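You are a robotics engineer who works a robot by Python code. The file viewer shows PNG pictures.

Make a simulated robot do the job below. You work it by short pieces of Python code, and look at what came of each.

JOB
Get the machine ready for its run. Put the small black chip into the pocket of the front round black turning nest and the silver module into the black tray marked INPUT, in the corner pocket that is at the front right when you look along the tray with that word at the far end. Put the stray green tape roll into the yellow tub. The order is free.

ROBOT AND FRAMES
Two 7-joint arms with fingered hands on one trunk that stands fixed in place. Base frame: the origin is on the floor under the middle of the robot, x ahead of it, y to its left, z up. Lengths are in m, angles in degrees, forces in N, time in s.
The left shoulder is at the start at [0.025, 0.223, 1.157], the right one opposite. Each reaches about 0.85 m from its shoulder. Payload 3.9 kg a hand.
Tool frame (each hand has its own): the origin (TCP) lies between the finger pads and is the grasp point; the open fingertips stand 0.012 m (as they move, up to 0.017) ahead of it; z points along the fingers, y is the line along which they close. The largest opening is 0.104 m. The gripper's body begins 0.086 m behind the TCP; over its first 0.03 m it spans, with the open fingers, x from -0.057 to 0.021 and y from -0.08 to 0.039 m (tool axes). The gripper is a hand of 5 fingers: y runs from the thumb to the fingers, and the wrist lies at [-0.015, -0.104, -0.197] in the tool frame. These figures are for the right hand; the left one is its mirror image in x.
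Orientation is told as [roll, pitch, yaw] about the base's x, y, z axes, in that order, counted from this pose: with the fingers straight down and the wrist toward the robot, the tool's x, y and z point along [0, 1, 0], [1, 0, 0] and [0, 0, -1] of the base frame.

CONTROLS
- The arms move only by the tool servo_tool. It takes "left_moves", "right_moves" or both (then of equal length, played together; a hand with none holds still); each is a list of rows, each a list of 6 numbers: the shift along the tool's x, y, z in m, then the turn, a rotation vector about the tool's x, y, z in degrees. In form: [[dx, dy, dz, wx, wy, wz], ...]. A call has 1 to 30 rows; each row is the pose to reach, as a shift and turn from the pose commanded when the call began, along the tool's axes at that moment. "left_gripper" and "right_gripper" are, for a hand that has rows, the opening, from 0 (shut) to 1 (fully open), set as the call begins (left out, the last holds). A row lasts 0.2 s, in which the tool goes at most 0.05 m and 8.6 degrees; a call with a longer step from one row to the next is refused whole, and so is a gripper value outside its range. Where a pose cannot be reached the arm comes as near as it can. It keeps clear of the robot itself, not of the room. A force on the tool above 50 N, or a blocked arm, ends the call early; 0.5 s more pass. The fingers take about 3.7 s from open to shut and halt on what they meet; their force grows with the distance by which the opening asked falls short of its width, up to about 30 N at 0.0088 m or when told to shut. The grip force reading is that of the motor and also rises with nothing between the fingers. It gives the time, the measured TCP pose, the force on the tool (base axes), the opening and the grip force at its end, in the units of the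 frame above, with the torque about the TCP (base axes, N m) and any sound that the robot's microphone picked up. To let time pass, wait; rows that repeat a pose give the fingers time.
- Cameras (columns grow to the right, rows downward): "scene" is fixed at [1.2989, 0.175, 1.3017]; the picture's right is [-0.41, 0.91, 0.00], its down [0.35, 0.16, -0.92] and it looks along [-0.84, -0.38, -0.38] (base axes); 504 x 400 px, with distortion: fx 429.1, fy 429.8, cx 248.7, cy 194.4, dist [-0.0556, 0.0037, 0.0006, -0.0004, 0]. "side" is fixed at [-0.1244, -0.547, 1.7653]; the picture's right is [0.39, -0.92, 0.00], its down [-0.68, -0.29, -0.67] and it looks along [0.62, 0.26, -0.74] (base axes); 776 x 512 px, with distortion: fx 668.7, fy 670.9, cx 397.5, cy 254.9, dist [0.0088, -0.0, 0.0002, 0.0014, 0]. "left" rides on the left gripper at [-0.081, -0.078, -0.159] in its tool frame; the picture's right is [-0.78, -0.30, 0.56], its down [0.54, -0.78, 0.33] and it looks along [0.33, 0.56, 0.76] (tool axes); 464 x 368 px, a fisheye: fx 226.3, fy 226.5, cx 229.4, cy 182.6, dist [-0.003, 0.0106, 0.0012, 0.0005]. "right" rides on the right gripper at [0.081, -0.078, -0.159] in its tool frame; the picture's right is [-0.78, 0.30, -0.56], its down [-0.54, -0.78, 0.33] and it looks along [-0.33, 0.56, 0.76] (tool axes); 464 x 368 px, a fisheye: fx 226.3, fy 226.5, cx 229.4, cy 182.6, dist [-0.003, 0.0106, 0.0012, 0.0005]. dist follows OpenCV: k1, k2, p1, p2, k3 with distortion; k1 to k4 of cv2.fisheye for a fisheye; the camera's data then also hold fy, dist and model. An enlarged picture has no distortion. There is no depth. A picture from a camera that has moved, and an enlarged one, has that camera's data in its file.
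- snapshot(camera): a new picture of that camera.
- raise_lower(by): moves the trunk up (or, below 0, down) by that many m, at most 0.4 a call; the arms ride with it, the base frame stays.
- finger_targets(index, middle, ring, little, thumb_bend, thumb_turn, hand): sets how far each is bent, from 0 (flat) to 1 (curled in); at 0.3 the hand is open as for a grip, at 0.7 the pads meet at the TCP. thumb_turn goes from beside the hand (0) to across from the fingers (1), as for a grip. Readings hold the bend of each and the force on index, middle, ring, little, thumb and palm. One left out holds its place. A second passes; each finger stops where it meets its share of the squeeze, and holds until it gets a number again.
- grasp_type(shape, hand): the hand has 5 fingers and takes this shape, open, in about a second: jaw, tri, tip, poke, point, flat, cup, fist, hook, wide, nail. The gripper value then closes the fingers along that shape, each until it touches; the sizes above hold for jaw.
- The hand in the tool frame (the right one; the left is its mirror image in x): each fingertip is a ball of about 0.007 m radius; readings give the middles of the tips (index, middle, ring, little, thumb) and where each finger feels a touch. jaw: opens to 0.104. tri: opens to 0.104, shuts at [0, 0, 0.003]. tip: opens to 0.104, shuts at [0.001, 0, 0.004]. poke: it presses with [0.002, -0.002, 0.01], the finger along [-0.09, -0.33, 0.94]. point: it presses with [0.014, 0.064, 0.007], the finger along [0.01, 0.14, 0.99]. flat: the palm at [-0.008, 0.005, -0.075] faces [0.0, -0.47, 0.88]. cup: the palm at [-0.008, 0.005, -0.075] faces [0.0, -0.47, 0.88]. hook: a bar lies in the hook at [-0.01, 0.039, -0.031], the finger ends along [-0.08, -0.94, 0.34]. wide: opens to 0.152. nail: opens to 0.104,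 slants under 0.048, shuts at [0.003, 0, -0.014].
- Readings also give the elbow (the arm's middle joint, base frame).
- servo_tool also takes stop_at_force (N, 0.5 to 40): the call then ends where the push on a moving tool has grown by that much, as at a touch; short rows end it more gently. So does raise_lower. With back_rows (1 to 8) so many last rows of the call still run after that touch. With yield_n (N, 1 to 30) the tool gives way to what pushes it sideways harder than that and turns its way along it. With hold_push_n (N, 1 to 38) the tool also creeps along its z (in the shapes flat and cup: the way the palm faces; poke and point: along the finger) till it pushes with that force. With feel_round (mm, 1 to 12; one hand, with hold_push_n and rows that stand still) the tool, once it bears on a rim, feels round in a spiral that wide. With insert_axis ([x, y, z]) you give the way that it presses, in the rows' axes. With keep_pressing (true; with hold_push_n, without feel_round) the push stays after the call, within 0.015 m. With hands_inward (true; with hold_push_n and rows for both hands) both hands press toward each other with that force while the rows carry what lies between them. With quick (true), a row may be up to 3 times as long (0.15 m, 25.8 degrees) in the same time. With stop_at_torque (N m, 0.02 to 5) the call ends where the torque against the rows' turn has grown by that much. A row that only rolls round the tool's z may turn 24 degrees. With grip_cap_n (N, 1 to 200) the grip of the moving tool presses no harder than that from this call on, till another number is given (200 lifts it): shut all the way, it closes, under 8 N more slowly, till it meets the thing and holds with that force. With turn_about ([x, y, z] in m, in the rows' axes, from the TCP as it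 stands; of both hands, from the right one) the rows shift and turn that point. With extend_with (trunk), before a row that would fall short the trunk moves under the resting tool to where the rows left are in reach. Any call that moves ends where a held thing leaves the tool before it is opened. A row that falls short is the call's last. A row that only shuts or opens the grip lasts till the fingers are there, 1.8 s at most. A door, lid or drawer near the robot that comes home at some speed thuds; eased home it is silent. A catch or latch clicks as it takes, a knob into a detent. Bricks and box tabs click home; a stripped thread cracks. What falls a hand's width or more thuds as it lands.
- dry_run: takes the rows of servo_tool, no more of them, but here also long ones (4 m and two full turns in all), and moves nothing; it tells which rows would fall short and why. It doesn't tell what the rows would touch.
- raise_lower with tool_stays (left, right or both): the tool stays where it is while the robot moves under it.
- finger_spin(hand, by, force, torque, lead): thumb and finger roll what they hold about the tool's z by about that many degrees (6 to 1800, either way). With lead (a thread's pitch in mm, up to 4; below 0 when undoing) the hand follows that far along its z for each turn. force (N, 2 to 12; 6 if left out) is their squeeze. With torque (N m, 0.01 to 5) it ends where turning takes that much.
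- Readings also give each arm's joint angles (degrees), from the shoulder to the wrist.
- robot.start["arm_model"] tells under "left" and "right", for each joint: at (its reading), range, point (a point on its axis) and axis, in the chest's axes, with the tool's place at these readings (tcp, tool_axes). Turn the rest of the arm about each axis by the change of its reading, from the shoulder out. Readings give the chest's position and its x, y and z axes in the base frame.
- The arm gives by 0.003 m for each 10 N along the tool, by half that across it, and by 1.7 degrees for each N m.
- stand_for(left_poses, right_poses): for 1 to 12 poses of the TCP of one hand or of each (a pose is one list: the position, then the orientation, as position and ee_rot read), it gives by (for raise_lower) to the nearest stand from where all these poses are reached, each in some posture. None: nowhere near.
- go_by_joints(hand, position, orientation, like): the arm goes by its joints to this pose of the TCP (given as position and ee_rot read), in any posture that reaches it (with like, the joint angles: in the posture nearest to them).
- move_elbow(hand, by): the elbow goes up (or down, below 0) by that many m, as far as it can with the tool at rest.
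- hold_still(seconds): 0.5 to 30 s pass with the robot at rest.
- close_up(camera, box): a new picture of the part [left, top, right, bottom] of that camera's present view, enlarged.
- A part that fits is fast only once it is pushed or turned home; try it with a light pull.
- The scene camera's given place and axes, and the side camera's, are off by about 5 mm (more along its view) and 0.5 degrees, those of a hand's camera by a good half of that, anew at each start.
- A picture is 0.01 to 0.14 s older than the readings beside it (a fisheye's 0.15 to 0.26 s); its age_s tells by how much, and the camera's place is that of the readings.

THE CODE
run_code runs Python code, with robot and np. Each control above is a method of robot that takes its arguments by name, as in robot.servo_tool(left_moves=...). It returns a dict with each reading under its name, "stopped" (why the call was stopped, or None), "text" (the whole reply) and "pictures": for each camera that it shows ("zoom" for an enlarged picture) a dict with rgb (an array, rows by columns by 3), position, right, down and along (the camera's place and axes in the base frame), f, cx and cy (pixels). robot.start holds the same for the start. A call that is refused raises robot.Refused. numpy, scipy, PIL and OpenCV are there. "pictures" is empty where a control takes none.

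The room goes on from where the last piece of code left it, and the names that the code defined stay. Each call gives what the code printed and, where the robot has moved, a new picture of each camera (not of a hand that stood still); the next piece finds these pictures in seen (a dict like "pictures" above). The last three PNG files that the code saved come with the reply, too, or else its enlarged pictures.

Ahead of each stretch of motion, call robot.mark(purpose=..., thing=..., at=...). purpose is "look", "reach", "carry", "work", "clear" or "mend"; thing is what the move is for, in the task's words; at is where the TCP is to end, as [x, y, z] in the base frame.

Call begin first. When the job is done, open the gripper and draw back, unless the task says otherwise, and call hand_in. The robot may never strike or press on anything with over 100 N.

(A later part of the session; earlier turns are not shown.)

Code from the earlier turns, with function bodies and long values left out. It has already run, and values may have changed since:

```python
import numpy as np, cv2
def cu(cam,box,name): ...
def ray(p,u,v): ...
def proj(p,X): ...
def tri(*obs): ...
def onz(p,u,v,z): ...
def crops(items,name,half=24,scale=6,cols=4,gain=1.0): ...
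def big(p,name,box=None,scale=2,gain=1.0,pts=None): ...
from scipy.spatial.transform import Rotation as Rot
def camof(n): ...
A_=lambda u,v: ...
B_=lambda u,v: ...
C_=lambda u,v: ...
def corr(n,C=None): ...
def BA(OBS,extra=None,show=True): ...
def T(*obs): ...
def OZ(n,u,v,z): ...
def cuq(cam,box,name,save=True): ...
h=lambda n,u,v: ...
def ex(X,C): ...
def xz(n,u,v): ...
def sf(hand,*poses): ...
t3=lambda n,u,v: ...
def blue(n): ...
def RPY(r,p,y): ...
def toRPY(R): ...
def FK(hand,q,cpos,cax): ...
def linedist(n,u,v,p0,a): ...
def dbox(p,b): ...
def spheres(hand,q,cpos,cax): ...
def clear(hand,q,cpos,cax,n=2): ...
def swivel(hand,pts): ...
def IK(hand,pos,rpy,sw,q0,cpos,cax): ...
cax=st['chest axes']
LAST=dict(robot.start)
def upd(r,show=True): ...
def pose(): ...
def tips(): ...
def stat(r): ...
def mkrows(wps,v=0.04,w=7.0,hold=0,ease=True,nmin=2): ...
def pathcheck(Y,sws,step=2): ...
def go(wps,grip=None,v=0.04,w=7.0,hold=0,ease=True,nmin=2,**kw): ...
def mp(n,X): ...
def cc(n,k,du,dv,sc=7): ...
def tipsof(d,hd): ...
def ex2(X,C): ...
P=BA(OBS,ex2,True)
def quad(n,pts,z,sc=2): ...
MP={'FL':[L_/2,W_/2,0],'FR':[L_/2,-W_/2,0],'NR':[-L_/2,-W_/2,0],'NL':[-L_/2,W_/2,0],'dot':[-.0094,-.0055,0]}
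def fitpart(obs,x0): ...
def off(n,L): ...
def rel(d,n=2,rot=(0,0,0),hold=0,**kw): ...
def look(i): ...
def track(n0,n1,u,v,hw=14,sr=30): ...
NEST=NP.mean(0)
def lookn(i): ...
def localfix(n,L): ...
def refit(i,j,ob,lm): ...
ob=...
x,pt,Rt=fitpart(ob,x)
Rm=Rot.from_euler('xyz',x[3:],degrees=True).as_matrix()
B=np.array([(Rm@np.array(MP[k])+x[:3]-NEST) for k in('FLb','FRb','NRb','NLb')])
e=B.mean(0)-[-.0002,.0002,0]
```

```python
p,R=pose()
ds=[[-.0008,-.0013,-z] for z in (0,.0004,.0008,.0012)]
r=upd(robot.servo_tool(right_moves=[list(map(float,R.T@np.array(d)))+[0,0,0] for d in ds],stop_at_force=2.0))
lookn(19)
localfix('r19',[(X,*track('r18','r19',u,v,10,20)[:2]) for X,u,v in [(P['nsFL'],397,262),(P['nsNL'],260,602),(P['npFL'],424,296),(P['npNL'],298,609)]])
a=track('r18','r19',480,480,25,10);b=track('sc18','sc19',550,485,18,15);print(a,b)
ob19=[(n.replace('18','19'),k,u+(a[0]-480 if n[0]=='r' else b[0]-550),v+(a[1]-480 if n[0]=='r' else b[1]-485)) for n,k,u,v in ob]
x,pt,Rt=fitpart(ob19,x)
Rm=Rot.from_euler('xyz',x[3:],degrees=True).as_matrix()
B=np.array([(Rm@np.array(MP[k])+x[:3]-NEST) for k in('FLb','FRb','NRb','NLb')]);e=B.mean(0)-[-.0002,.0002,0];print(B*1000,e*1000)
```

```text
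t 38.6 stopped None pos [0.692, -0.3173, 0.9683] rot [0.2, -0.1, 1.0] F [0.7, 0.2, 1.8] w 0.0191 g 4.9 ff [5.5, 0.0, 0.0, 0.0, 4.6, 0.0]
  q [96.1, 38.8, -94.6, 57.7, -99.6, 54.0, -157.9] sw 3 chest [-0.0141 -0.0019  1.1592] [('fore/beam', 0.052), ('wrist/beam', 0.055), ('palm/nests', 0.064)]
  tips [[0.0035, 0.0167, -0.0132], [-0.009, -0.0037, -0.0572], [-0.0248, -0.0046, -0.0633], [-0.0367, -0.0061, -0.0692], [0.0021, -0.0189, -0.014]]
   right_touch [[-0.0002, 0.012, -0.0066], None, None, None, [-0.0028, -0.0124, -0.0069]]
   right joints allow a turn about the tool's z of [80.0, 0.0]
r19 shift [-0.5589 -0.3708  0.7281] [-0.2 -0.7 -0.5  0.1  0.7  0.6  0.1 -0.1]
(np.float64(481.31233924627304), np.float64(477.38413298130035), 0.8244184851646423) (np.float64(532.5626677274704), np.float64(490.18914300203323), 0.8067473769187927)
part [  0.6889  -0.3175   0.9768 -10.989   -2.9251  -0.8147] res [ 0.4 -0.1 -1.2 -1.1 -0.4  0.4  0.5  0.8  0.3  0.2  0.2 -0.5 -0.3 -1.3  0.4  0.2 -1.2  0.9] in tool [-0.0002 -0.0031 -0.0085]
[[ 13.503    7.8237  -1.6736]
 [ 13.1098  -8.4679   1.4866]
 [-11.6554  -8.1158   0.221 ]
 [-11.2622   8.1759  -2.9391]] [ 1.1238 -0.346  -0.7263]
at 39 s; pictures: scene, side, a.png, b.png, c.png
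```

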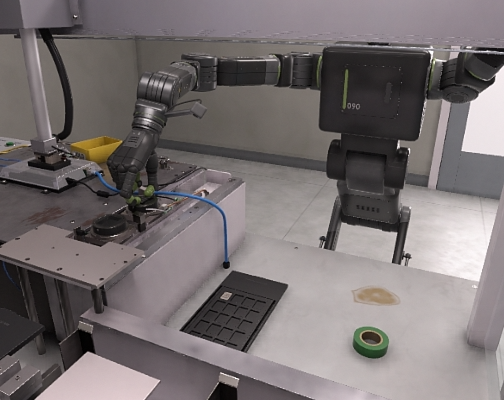

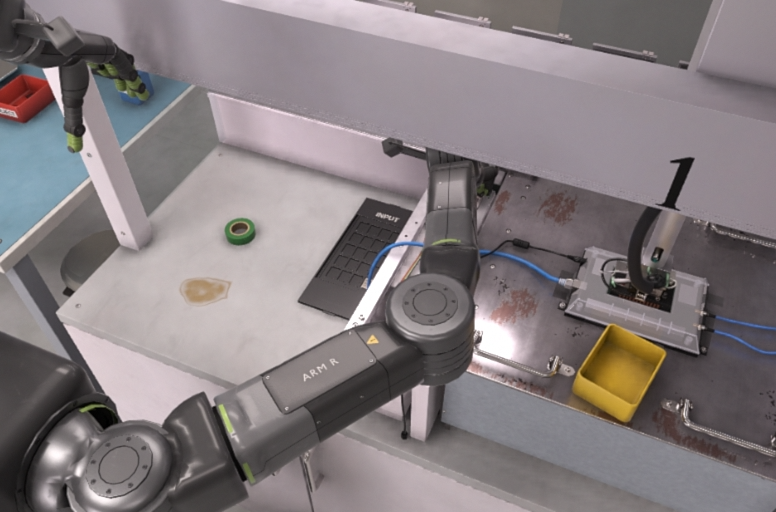

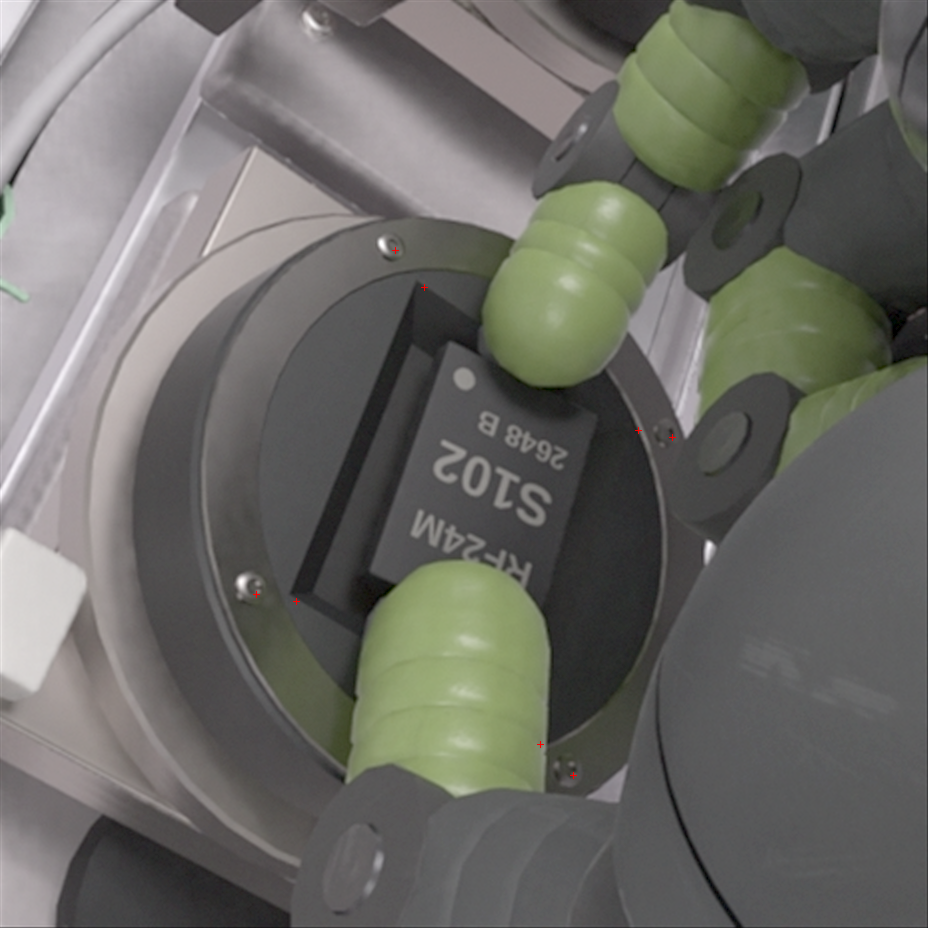

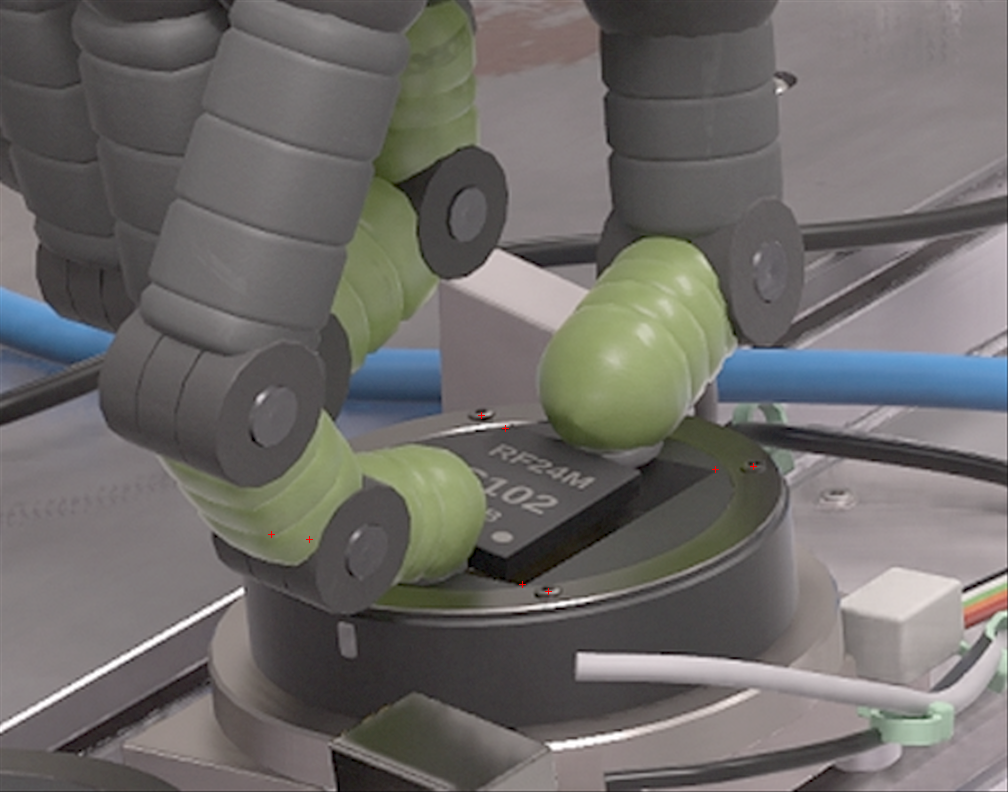

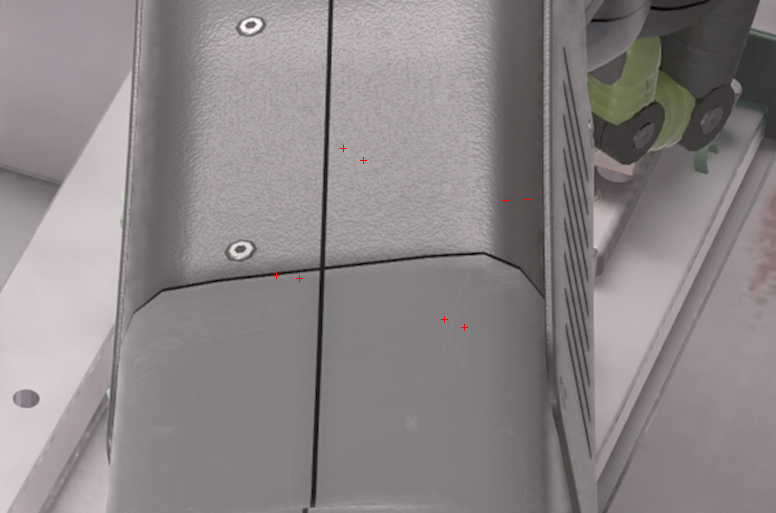

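```python
robot.mark(purpose='clear',thing='small black chip',at=[.69,-.315,.983])
p,R=pose()
r=upd(robot.servo_tool(right_moves=[list(map(float,R.T@np.array([-.0006,0,.0003])))+[0,0,0]]*4,right_gripper=0.029/0.104))
lookn(20)
```

```text
t 40.6 stopped None pos [0.6895, -0.3185, 0.9678] rot [0.2, 0.0, 1.0] F [0.3, -0.6, 1.7] w 0.0291 g 0.0 ff [1.3, 0.1, 0.0, 0.0, 0.1, 0.0]
  q [96.1, 38.9, -94.6, 58.0, -99.7, 54.0, -157.7] sw 3 chest [-0.0144 -0.0018  1.1592] [('fore/beam', 0.052), ('wrist/beam', 0.055), ('palm/nests', 0.064)]
  tips [[0.0031, 0.0214, -0.0145], [-0.0094, -0.0048, -0.0485], [-0.0244, -0.0074, -0.0576], [-0.037, -0.0085, -0.0632], [0.002, -0.0222, -0.0154]]
   left_mean force [0.05, 0.08, -0.2]
   right_mean force [-0.17, 0.02, 2.56]
   right_touch [[0.0065, 0.0167, -0.007], None, None, None, None]
   right joints allow a turn about the tool's z of [80.0, 0.0]
at 41 s; pictures: scene, right, side, a.png, b.png, c.png
```

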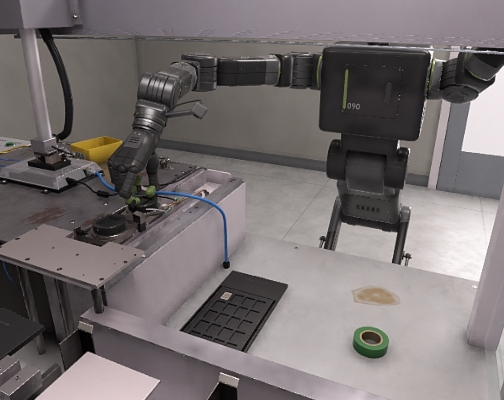

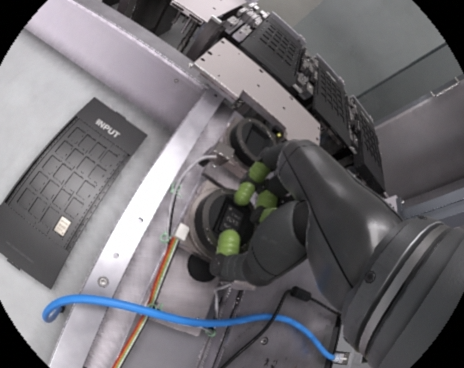

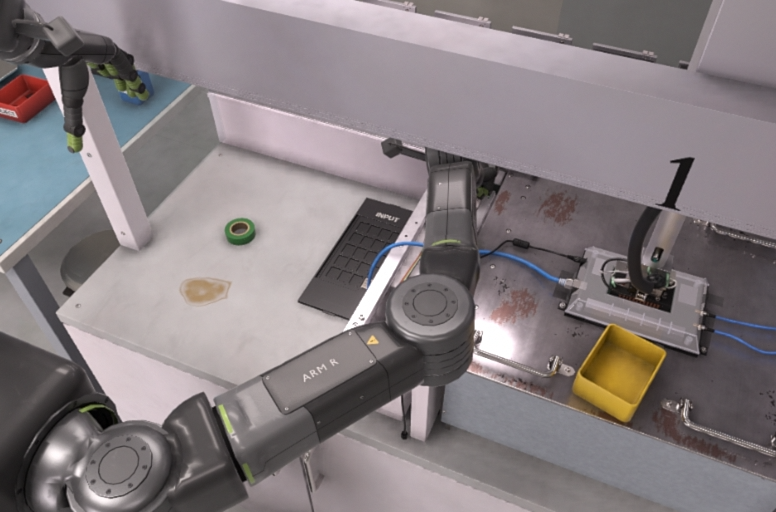

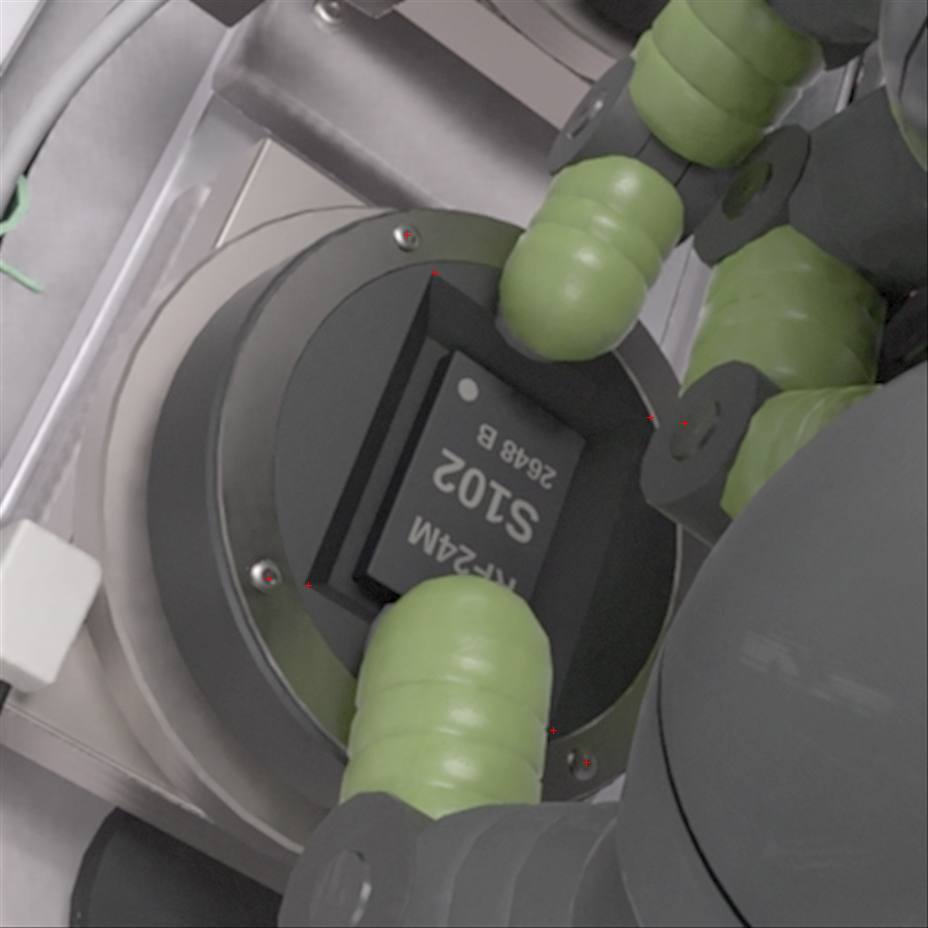

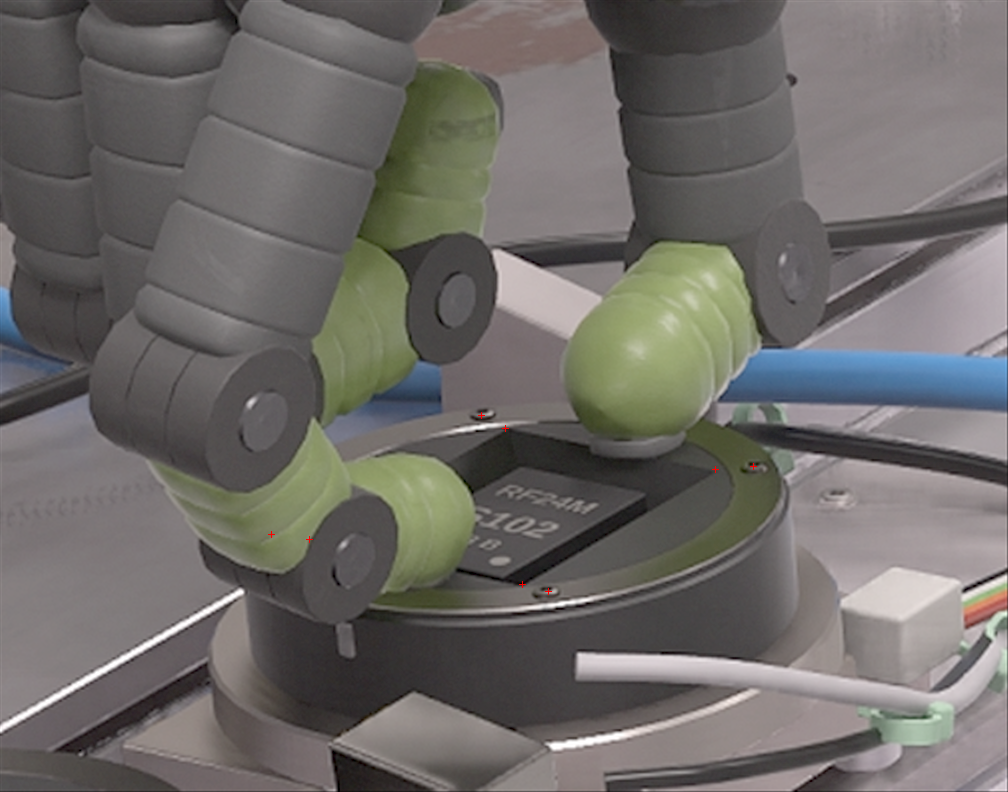

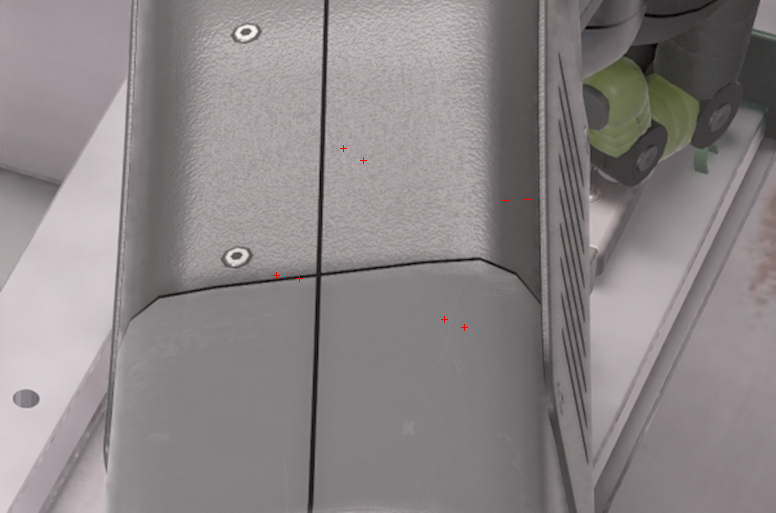

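```python
localfix('r20',[(P['nsFL'],407,237),(P['nsNL'],266,576),(P['npFL'],433,272),(P['npNL'],305,583),(P['nsNR'],582,764)])
x,_,_=fitpart([('r20','FL',455,350),('r20','FR',586,439),('r20','NL',366,571),('r20','dot2',467.5,389.5),('sc20','NL',646,492),('sc20','NR',524,466),('sc20','FL',503,580),('sc20','dot2',500,561)],[.688,-.318,.973,0,0,0])
print('chip rel nest',(x[:3]-NEST)*1000)
cuq('scene',[340,318,400,368],'sc_tape2');cuq('side',[210,205,270,255],'si_tape2');
TAPE=T(('sc_tape',259.5,157),('si_tape',382.5,239.5))[0];print(TAPE)
TUB=np.array([T(('si_tub',*a),('sc_tub',*b))[0] for a,b in (((318,88),(148,198)),((520,186),(81,176)),((408,388),(211,146)),((198,270),(283,164)))]);print(TUB,TUB.mean(0))
zt=TUB[:,2].mean()
for nm,a,b in (('left',(297,118),(213,250)),('far',(345,100),(495,174)),('right',(507,215),(420,366)),('near',(225,287),(375,375))):
    A=OZ('si_tub',*a,zt);Bq=OZ('si_tub',*b,zt);d=(Bq-A)/np.linalg.norm(Bq-A);c=TUB.mean(0)-A
    print(nm,np.degrees(np.arctan2(d[1],d[0])),abs(c[0]*d[1]-c[1]*d[0]))
wps=[([.689,-.316,.982],[0,0,1]),([.655,-.19,.98],[0,-1,4]),([.645,0,.95],[0,-2,14]),([TAPE[0],TAPE[1],.92],[0,-3,20])]
rows,Y=mkrows(wps,v=.042);print(len(rows),robot.dry_run(right_moves=rows)['text']);pathcheck(Y,(-10,5,25))
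c=np.array(LAST['chest position'])
for nm,pos,rpy,dz in (('tape',[TAPE[0],TAPE[1],.77],[0,-3,20],-.12),('tub',[.465,-.635,1.025],[0,-3,-50],0),('tub',[.465,-.635,.97],[0,-3,-50],0)):
    for sw in(-20,0,20):
        q,er=IK('right',np.array(pos),rpy,sw,np.array(LAST['right_joint angles']),c+[0,0,dz],cax);print(nm,sw,np.round(q),round(er,1),clear('right',q,c+[0,0,dz],cax,2))
```

```text
r20 shift [-0.0916 -0.0169  0.4089] [-1.1 -0.8 -0.1  1.   0.1  0.1  0.4  1.   0.8 -1.5]
part [ 0.6881 -0.3183  0.9726 -0.5775  0.732  -1.443 ] res [ 0.1 -0.3 -0.9 -0.4 -0.3  0.5  0.   0.2  0.3  0.2 -0.1 -0.7 -0.6 -1.  -0.7  0.8] in tool [ 0.0002 -0.0014 -0.0048]
chip rel nest [-0.0891 -0.3744 -2.0423]
[0.6539 0.1342 0.7731]
[[ 0.5241 -0.6071  0.9938]
 [ 0.5057 -0.6845  0.995 ]
 [ 0.4045 -0.6607  0.994 ]
 [ 0.4227 -0.5813  0.9947]] [ 0.4643 -0.6334  0.9944]
left 166.7488927706573 0.04015899751811729
far -102.22490961601268 0.05238009660787123
right 165.87374594909485 0.04084402865050653
near -105.10614163485313 0.0532260557505724
14 every row is in reach
right fingertips at the last pose, as now bent (base frame): [[0.672, 0.145, 0.935], [0.651, 0.124, 0.968], [0.653, 0.108, 0.976], [0.656, 0.096, 0.982], [0.632, 0.129, 0.934]]
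sw -10 worst ('wrist/beam', 0.036, array([ 0.668, -0.248,  0.981])) ikerr 0.0 qend [  86.  -12.  -83.   37. -123.   55. -144.]
sw 5 worst ('wrist/beam', 0.036, array([ 0.668, -0.248,  0.981])) ikerr 0.0 qend [  90.  -12.  -97.   37. -111.   51. -141.]
sw 25 worst ('fore/beam', 0.023, array([ 0.689, -0.315,  0.982])) ikerr 0.0 qend [  96.  -14. -114.   37.  -93.   44. -139.]
tape -20 [  80.  -14.  -76.   35. -132.   54. -146.] 0.0 [('elbow/wall', 0.068), ('elbow/endpl', 0.079)]
tape 0 [  86.  -13.  -94.   35. -116.   49. -141.] 0.0 [('elbow/wall', 0.074), ('elbow/endpl', 0.083)]
tape 20 [  92.  -14. -111.   35.  -99.   43. -139.] 0.0 [('palm/table', 0.085), ('elbow/wall', 0.092)]
tub -20 [  52.   79.  -29.   85. -130.   82. -132.] 0.0 [('cam/beam', 0.043), ('palm/col', 0.044)]
tub 0 [ 135.   82. -127.   85. -117.   71. -124.] 0.0 [('cam/beam', 0.043), ('palm/col', 0.044)]
tub 20 [ 151.   79. -147.   85. -114.   67. -122.] 0.1 [('cam/beam', 0.043), ('palm/col', 0.044)]
tub -20 [  33.   75.  -15.   86. -134.   78. -130.] 0.0 [('palm/col', 0.044), ('palm/fixt', 0.068)]
tub 0 [  96.   84.  -93.   86. -123.   67. -121.] 0.0 [('palm/col', 0.044), ('palm/fixt', 0.068)]
tub 20 [ 143.   81. -147.   86. -118.   61. -117.] 0.0 [('palm/col', 0.044), ('palm/fixt', 0.068)]
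at 41 s; pictures: scene, side, sc_tape2.png, si_tape2.png
```

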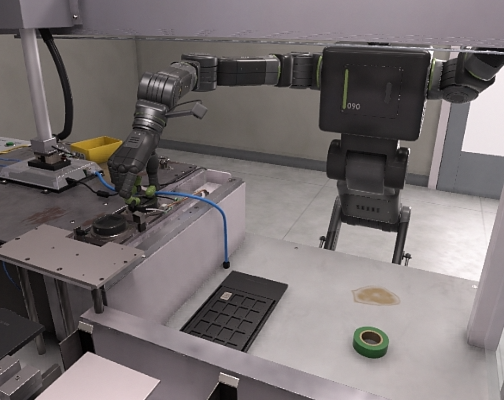

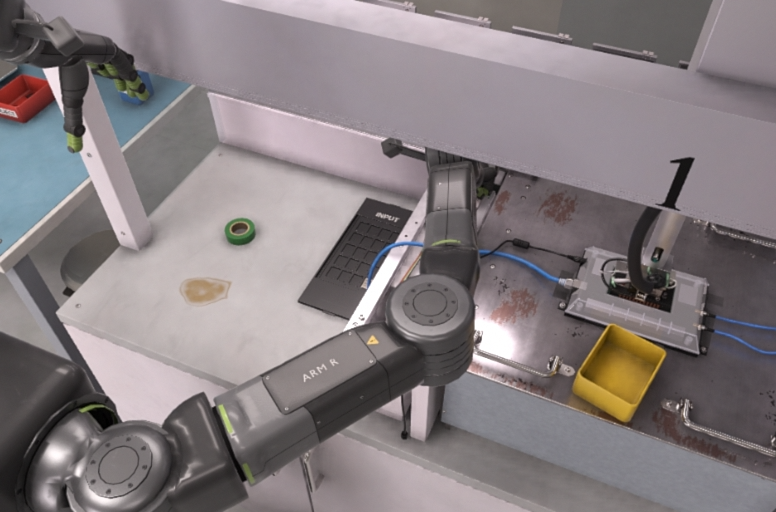

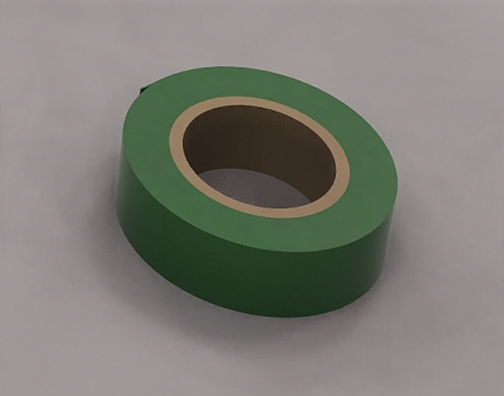

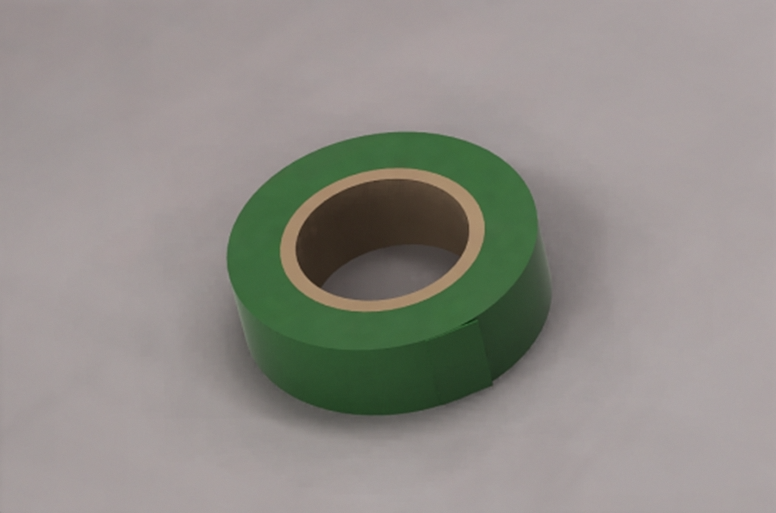

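```python
r=rel([0,.001,.015],2)
robot.mark(purpose='reach',thing='green tape roll',at=[float(TAPE[0]),float(TAPE[1]),.770])
r=go([([.66,-.19,.982],[0,-1,4]),([.648,0,.955],[0,-2,14]),([TAPE[0],TAPE[1],.92],[0,-3,20])],v=.042,grip=1.0)
r=upd(robot.grasp_type(shape='tip',hand='right'))
r=upd(robot.raise_lower(by=-0.12))
print(LAST['left_position'],LAST['chest axes'],tips())
```

```text
t 41.4 stopped None pos [0.6907, -0.3178, 0.983] rot [0.1, -0.1, 1.0] F [-0.9, -0.4, 0.7] w 0.0303 g 0.2 ff [0.0, 0.0, 0.0, 0.0, 0.0, 0.0]
  q [97.5, 38.8, -94.2, 57.8, -99.2, 55.6, -158.1] sw 3 chest [-0.0141 -0.0018  1.1592] [('fore/beam', 0.039), ('wrist/beam', 0.042), ('flange/beam', 0.054)]
  tips [[0.0018, 0.0223, -0.0142], [-0.0083, -0.0037, -0.047], [-0.0242, -0.0068, -0.0549], [-0.0361, -0.0087, -0.0618], [0.002, -0.0226, -0.0152]]
   right joints allow a turn about the tool's z of [80.0, 0.0]
t 43.8 stopped stopped in row 5 (right hand): the force on the tool passed its limit at 54 N (the readings are from after the stop); the commanded pose is now the measured one pos [0.6573, -0.2689, 0.982] rot [-2.7, -1.0, -5.0] F [-5.3, -12.8, 0.9] w 0.0931 g 0.1 ff [13.7, 0.0, 0.1, 0.1, 0.0, 0.1]
  q [100.4, 39.5, -98.4, 74.6, -112.4, 61.5, -133.4] sw 6 chest [-0.0149 -0.0034  1.1586] [('wrist/beam', 0.031), ('fore/beam', 0.038), ('flange/beam', 0.043)]
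  tips [[0.0008, 0.0528, 0.0049], [-0.0083, -0.0037, -0.047], [-0.0242, -0.0068, -0.0549], [-0.0361, -0.0087, -0.0618], [-0.0007, -0.0545, 0.0031]]
   right_touch [[0.0052, 0.0607, 0.0072], None, None, None, None]
   right joints allow a turn about the tool's z of [90.0, -20.0]
   stops so far 1, the hardest at 54 N
   stopped in row 5 (right hand) the force on the tool passed its limit at 54 N (the readings are from after the stop); the commanded pose is now the measured one
t 44.7 stopped None pos [0.6579, -0.2645, 0.9838] rot [-2.5, -1.0, -3.8] F [-2.7, -4.7, -0.7] w 0.1001 g 0.1 ff [5.4, 0.0, 0.0, 0.1, 0.0, 0.0]
  q [100.3, 39.8, -98.1, 74.9, -111.7, 60.9, -134.6] sw 6 chest [-0.0139 -0.0021  1.1584] [('wrist/beam', 0.031), ('fore/beam', 0.038), ('flange/beam', 0.043)]
  tips [[-0.003, 0.0537, 0.0033], [-0.0083, -0.0037, -0.047], [-0.0242, -0.0068, -0.0549], [-0.0361, -0.0087, -0.0618], [-0.0002, -0.0587, 0.0018]]
   right_touch [[-0.0006, 0.0609, 0.0072], None, None, None, None]
   stops so far 1, the hardest at 54 N
t 46.1 stopped the force on the tool passed its limit at 56 N (the readings are from after the stop); the commanded pose is now the measured one pos [0.6656, -0.2753, 0.9518] rot [-0.9, -1.9, -7.2] F [-5.0, -9.0, 9.8] w 0.0974 g 0.1 ff [11.8, 0.8, 0.0, 0.0, 0.0, 0.0]
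  q [100.8, 42.4, -88.8, 77.8, -115.9, 67.4, -133.0] sw -1 chest [ 0.0014 -0.002   1.1029] [('palm/nests', 0.048), ('palm/sensor', 0.052), ('wrist/beam', 0.064)]
  tips [[0.0031, 0.0536, 0.004], [-0.0083, -0.0037, -0.047], [-0.0242, -0.0068, -0.0549], [-0.0361, -0.0087, -0.0618], [0.0023, -0.0621, 0.0013]]
   right_touch [[0.0113, 0.0541, -0.0151], [-0.0126, 0.032, -0.0213], None, None, None]
   stops so far 2, the hardest at 56 N
   the right hand was carried 0.013 m aside 
[0.371, 0.0396, 1.2097] [[0.9942, 0.0007, -0.1078], [-0.0004, 1.0, 0.0027], [0.1078, -0.0026, 0.9942]] [[ 0.7193 -0.279   0.9495]
 [ 0.6594 -0.2821  0.9988]
 [ 0.6541 -0.2974  1.0068]
 [ 0.6505 -0.3088  1.0138]
 [ 0.6044 -0.2653  0.9484]]
at 46 s; hardest force stop 56 N; pictures: scene, right, left, side
```

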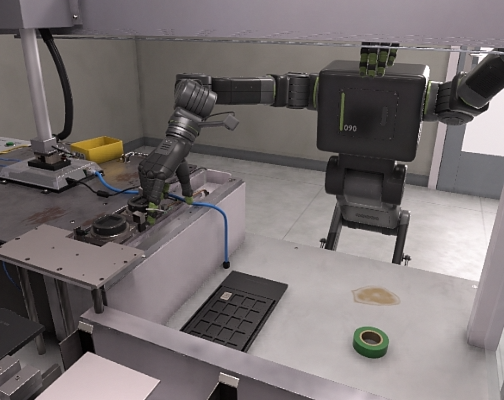

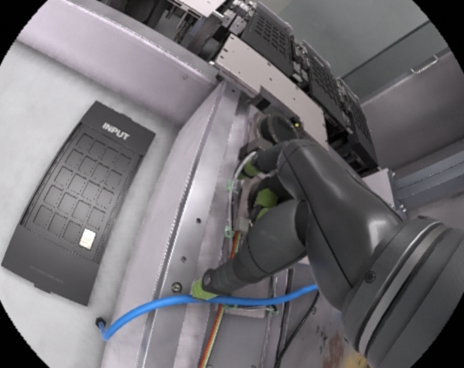

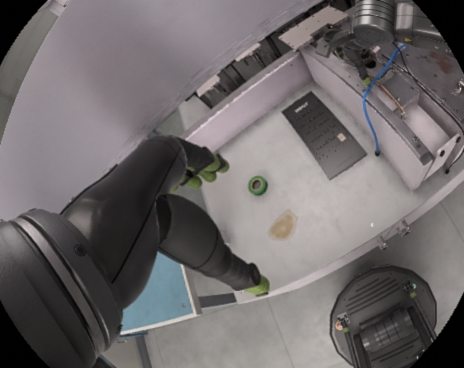

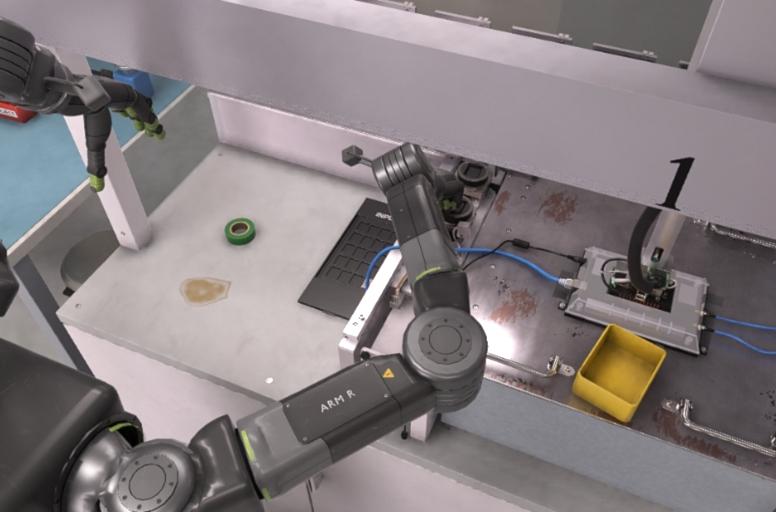

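```python
def upd(r,show=True):
    for k,v in r.items():
        if k not in('pictures',): LAST[k]=v
    if show: stat(r)
    if r.get('stopped') and 'limit' in str(r['stopped']): raise RuntimeError('force stop')
    return r
print(r['text'])
cuq('scene',[110,170,200,240],'sc21',False);cuq('right',[190,125,290,225],'r21',False);cuq('left',[325,35,400,100],'l21',False)
big('sc21','a',None,2,1.5);big('r21','b',None,2,1.5);big('l21','c',None,2,1.5)
print('block',T(('si_nest',287,159),('sc_nest',294,204)),T(('si_nest',276,176),('sc_nest',314,192)),T(('si_nest',314,184),('sc_nest',283,178)),T(('si_nest',323,166),('sc_nest',263,191)))
```

```text
clock: 46.1
left_position: [0.371, 0.0396, 1.2097]
left_ee_rot: [0.0, 0.4, -0.3]
left_force: [-0.4, -0.4, 0.7]
left_ft_torque: [0.06, -0.03, 0.03]
left_width: 0.1037
left_grasp_force: 0.1
left_shape: jaw
left_bend: [0.3, 0.3, 0.3, 0.3, 0.3, 0.97]
left_finger forces: [0.1, 0.1, 0.0, 0.1, 0.1, 0.0]
left_fingertips: [[-0.0062, 0.058, 0.0032], [0.0109, 0.0587, 0.0046], [0.0271, 0.0604, 0.0004], [0.0427, 0.0572, -0.0185], [-0.0002, -0.0594, 0.0017]]
left_joint angles: [130.0, 22.3, -65.7, 104.7, -86.4, 112.8, -97.5]
left_elbow: [0.2932, 0.3318, 1.2773]
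right_position: [0.6656, -0.2753, 0.9518]
right_ee_rot: [-0.9, -1.9, -7.2]
right_force: [-5.0, -9.0, 9.8]
right_ft_torque: [0.26, 0.62, -0.62]
right_width: 0.0974
right_grasp_force: 0.1
right_shape: tip
right_bend: [0.34, 0.93, 0.95, 0.96, 0.33, 0.97]
right_finger forces: [11.8, 0.8, 0.0, 0.0, 0.0, 0.0]
right_fingertips: [[0.0031, 0.0536, 0.004], [-0.0083, -0.0037, -0.047], [-0.0242, -0.0068, -0.0549], [-0.0361, -0.0087, -0.0618], [0.0023, -0.0621, 0.0013]]
right_touch: [[0.0113, 0.0541, -0.0151], [-0.0126, 0.032, -0.0213], -, -, -]
right_joint angles: [100.8, 42.4, -88.8, 77.8, -115.9, 67.4, -133.0]
right_elbow: [0.2959, -0.4308, 1.1188]
trunk travel left (down, up): [-0.219, 0.173]
chest position: [0.0014, -0.002, 1.1029]
chest axes: [[0.9942, 0.0007, -0.1078], [-0.0004, 1.0, 0.0027], [0.1078, -0.0026, 0.9942]]
stops so far: 2, the hardest at 56 N
stopped: the force on the tool passed its limit at 56 N (the readings are from after the stop); the commanded pose is now the measured one
the right hand was carried 0.013 m aside
block (array([ 0.7505, -0.2771,  0.9746]), [0.0002, 0.0002]) (array([ 0.7379, -0.2765,  0.9751]), [0.0001, 0.0001]) (array([ 0.7365, -0.2936,  0.9778]), [0.0, 0.0]) (array([ 0.7497, -0.2934,  0.9771]), [0.0005, 0.0005])
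at 49 s; pictures: a.png, b.png, c.png
```

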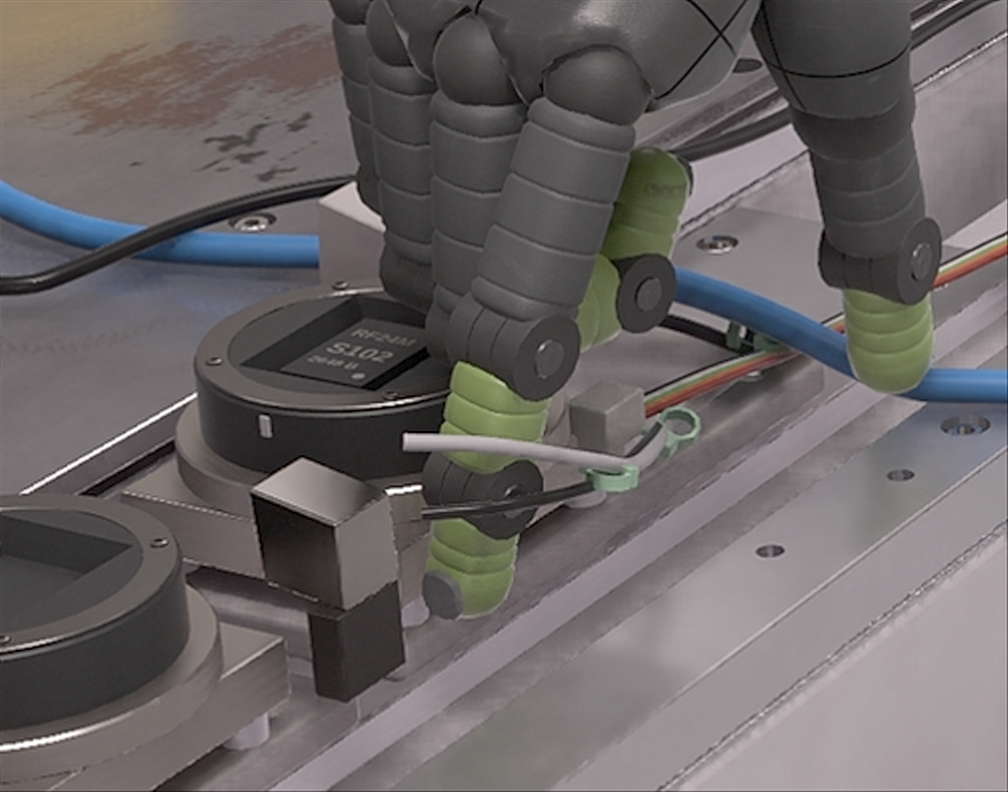

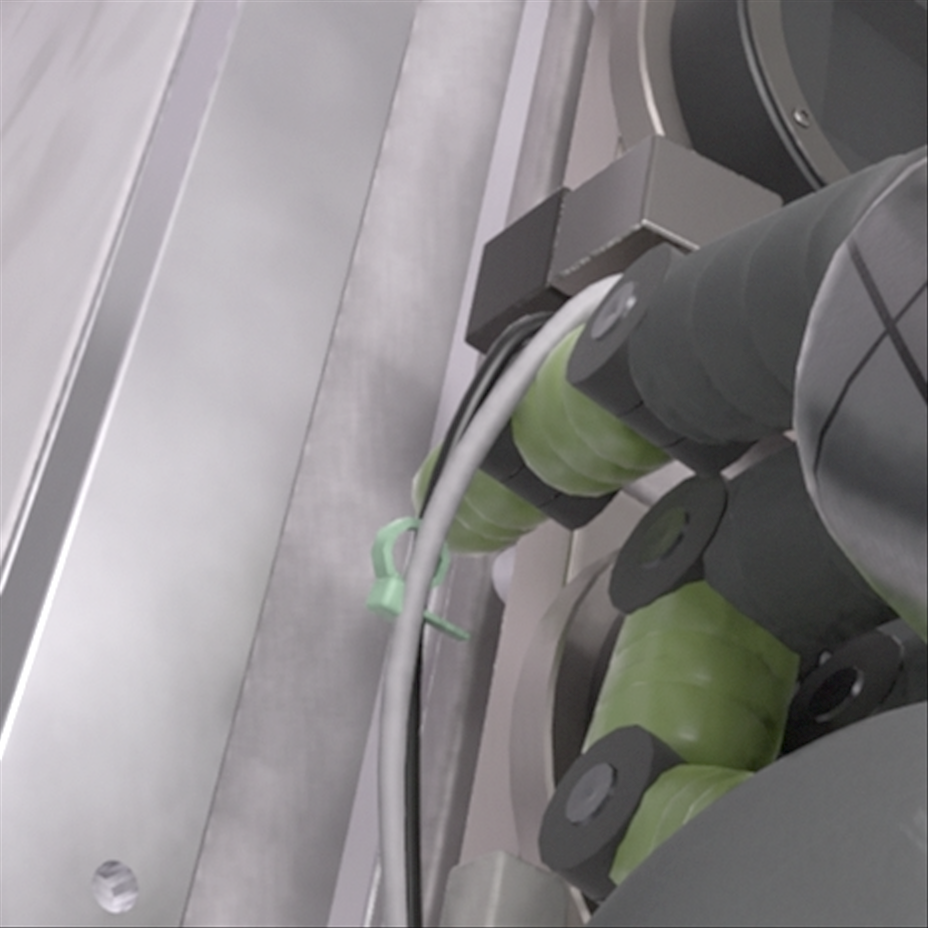

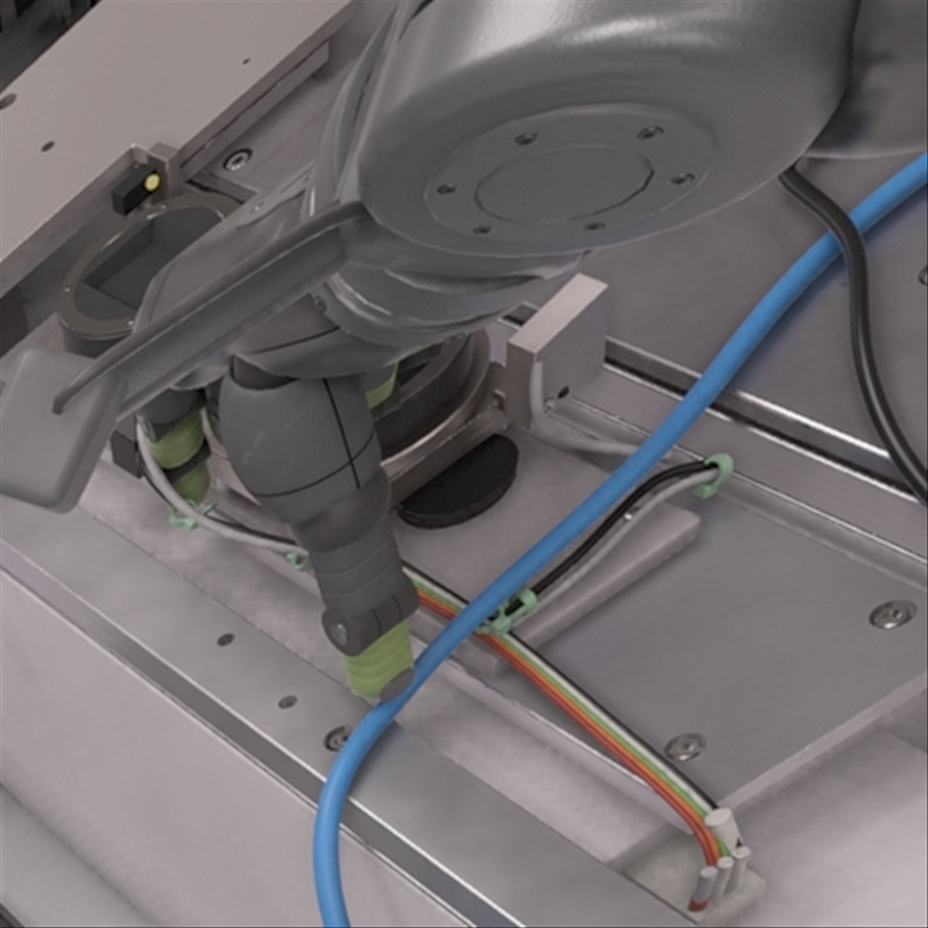

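```python
robot.mark(purpose='mend',thing='right hand caught at the nest cables',at=[.663,-.278,.998])
p,R=pose()
ds=[[-.001,-.001,.005],[-.002,-.002,.011],[-.003,-.003,.018],[-.003,-.003,.027],[-.003,-.003,.037],[-.003,-.003,.046]]
rows=[list(map(float,R.T@np.array(d)))+[0,0,0] for d in ds]
pathcheck(np.array([np.concatenate([p+d,LAST['right_ee_rot']]) for d in ds]),(0,10))
r=upd(robot.servo_tool(right_moves=rows,stop_at_force=15))
print(tips())
cuq('scene',[110,160,240,260],'sc22',False);cuq('left',[325,35,415,165],'l22',False);cuq('right',[170,125,300,300],'r22',False)
big('sc22','a',None,2,1.5);big('l22','b',None,2,1.3);big('r22','c',None,2,1.4)
```

```text
sw 0 worst ('wrist/beam', 0.02, array([ 0.663, -0.278,  0.998])) ikerr 0.0 qend [ 107.   42.  -92.   76. -110.   69. -136.]
sw 10 worst ('wrist/beam', 0.02, array([ 0.663, -0.278,  0.998])) ikerr 0.0 qend [ 115.   41. -105.   76. -104.   63. -134.]
t 51.8 stopped None pos [0.6634, -0.2716, 0.9897] rot [-1.2, -2.6, -5.3] F [-0.9, 0.8, -0.1] w 0.104 g 0.2 ff [0.0, 0.0, 0.0, 0.0, 0.1, 0.0]
  q [104.0, 42.7, -87.3, 78.1, -113.5, 69.9, -136.4] sw -3 chest [ 0.0031 -0.001   1.1039] [('wrist/beam', 0.027), ('fore/beam', 0.037), ('flange/beam', 0.039)]
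  tips [[-0.0001, 0.0597, 0.0023], [-0.0078, -0.0045, -0.0469], [-0.0242, -0.0068, -0.0549], [-0.0361, -0.0087, -0.0618], [-0.0006, -0.0592, 0.0015]]
   right joints allow a turn about the tool's z of [90.0, -20.0]
   stops so far 2, the hardest at 56 N
[[ 0.7229 -0.2773  0.9901]
 [ 0.6562 -0.2778  1.0365]
 [ 0.652  -0.2937  1.0447]
 [ 0.6487 -0.3052  1.0518]
 [ 0.6045 -0.2668  0.9855]]
at 52 s; pictures: scene, right, side, a.png, b.png, c.png
```

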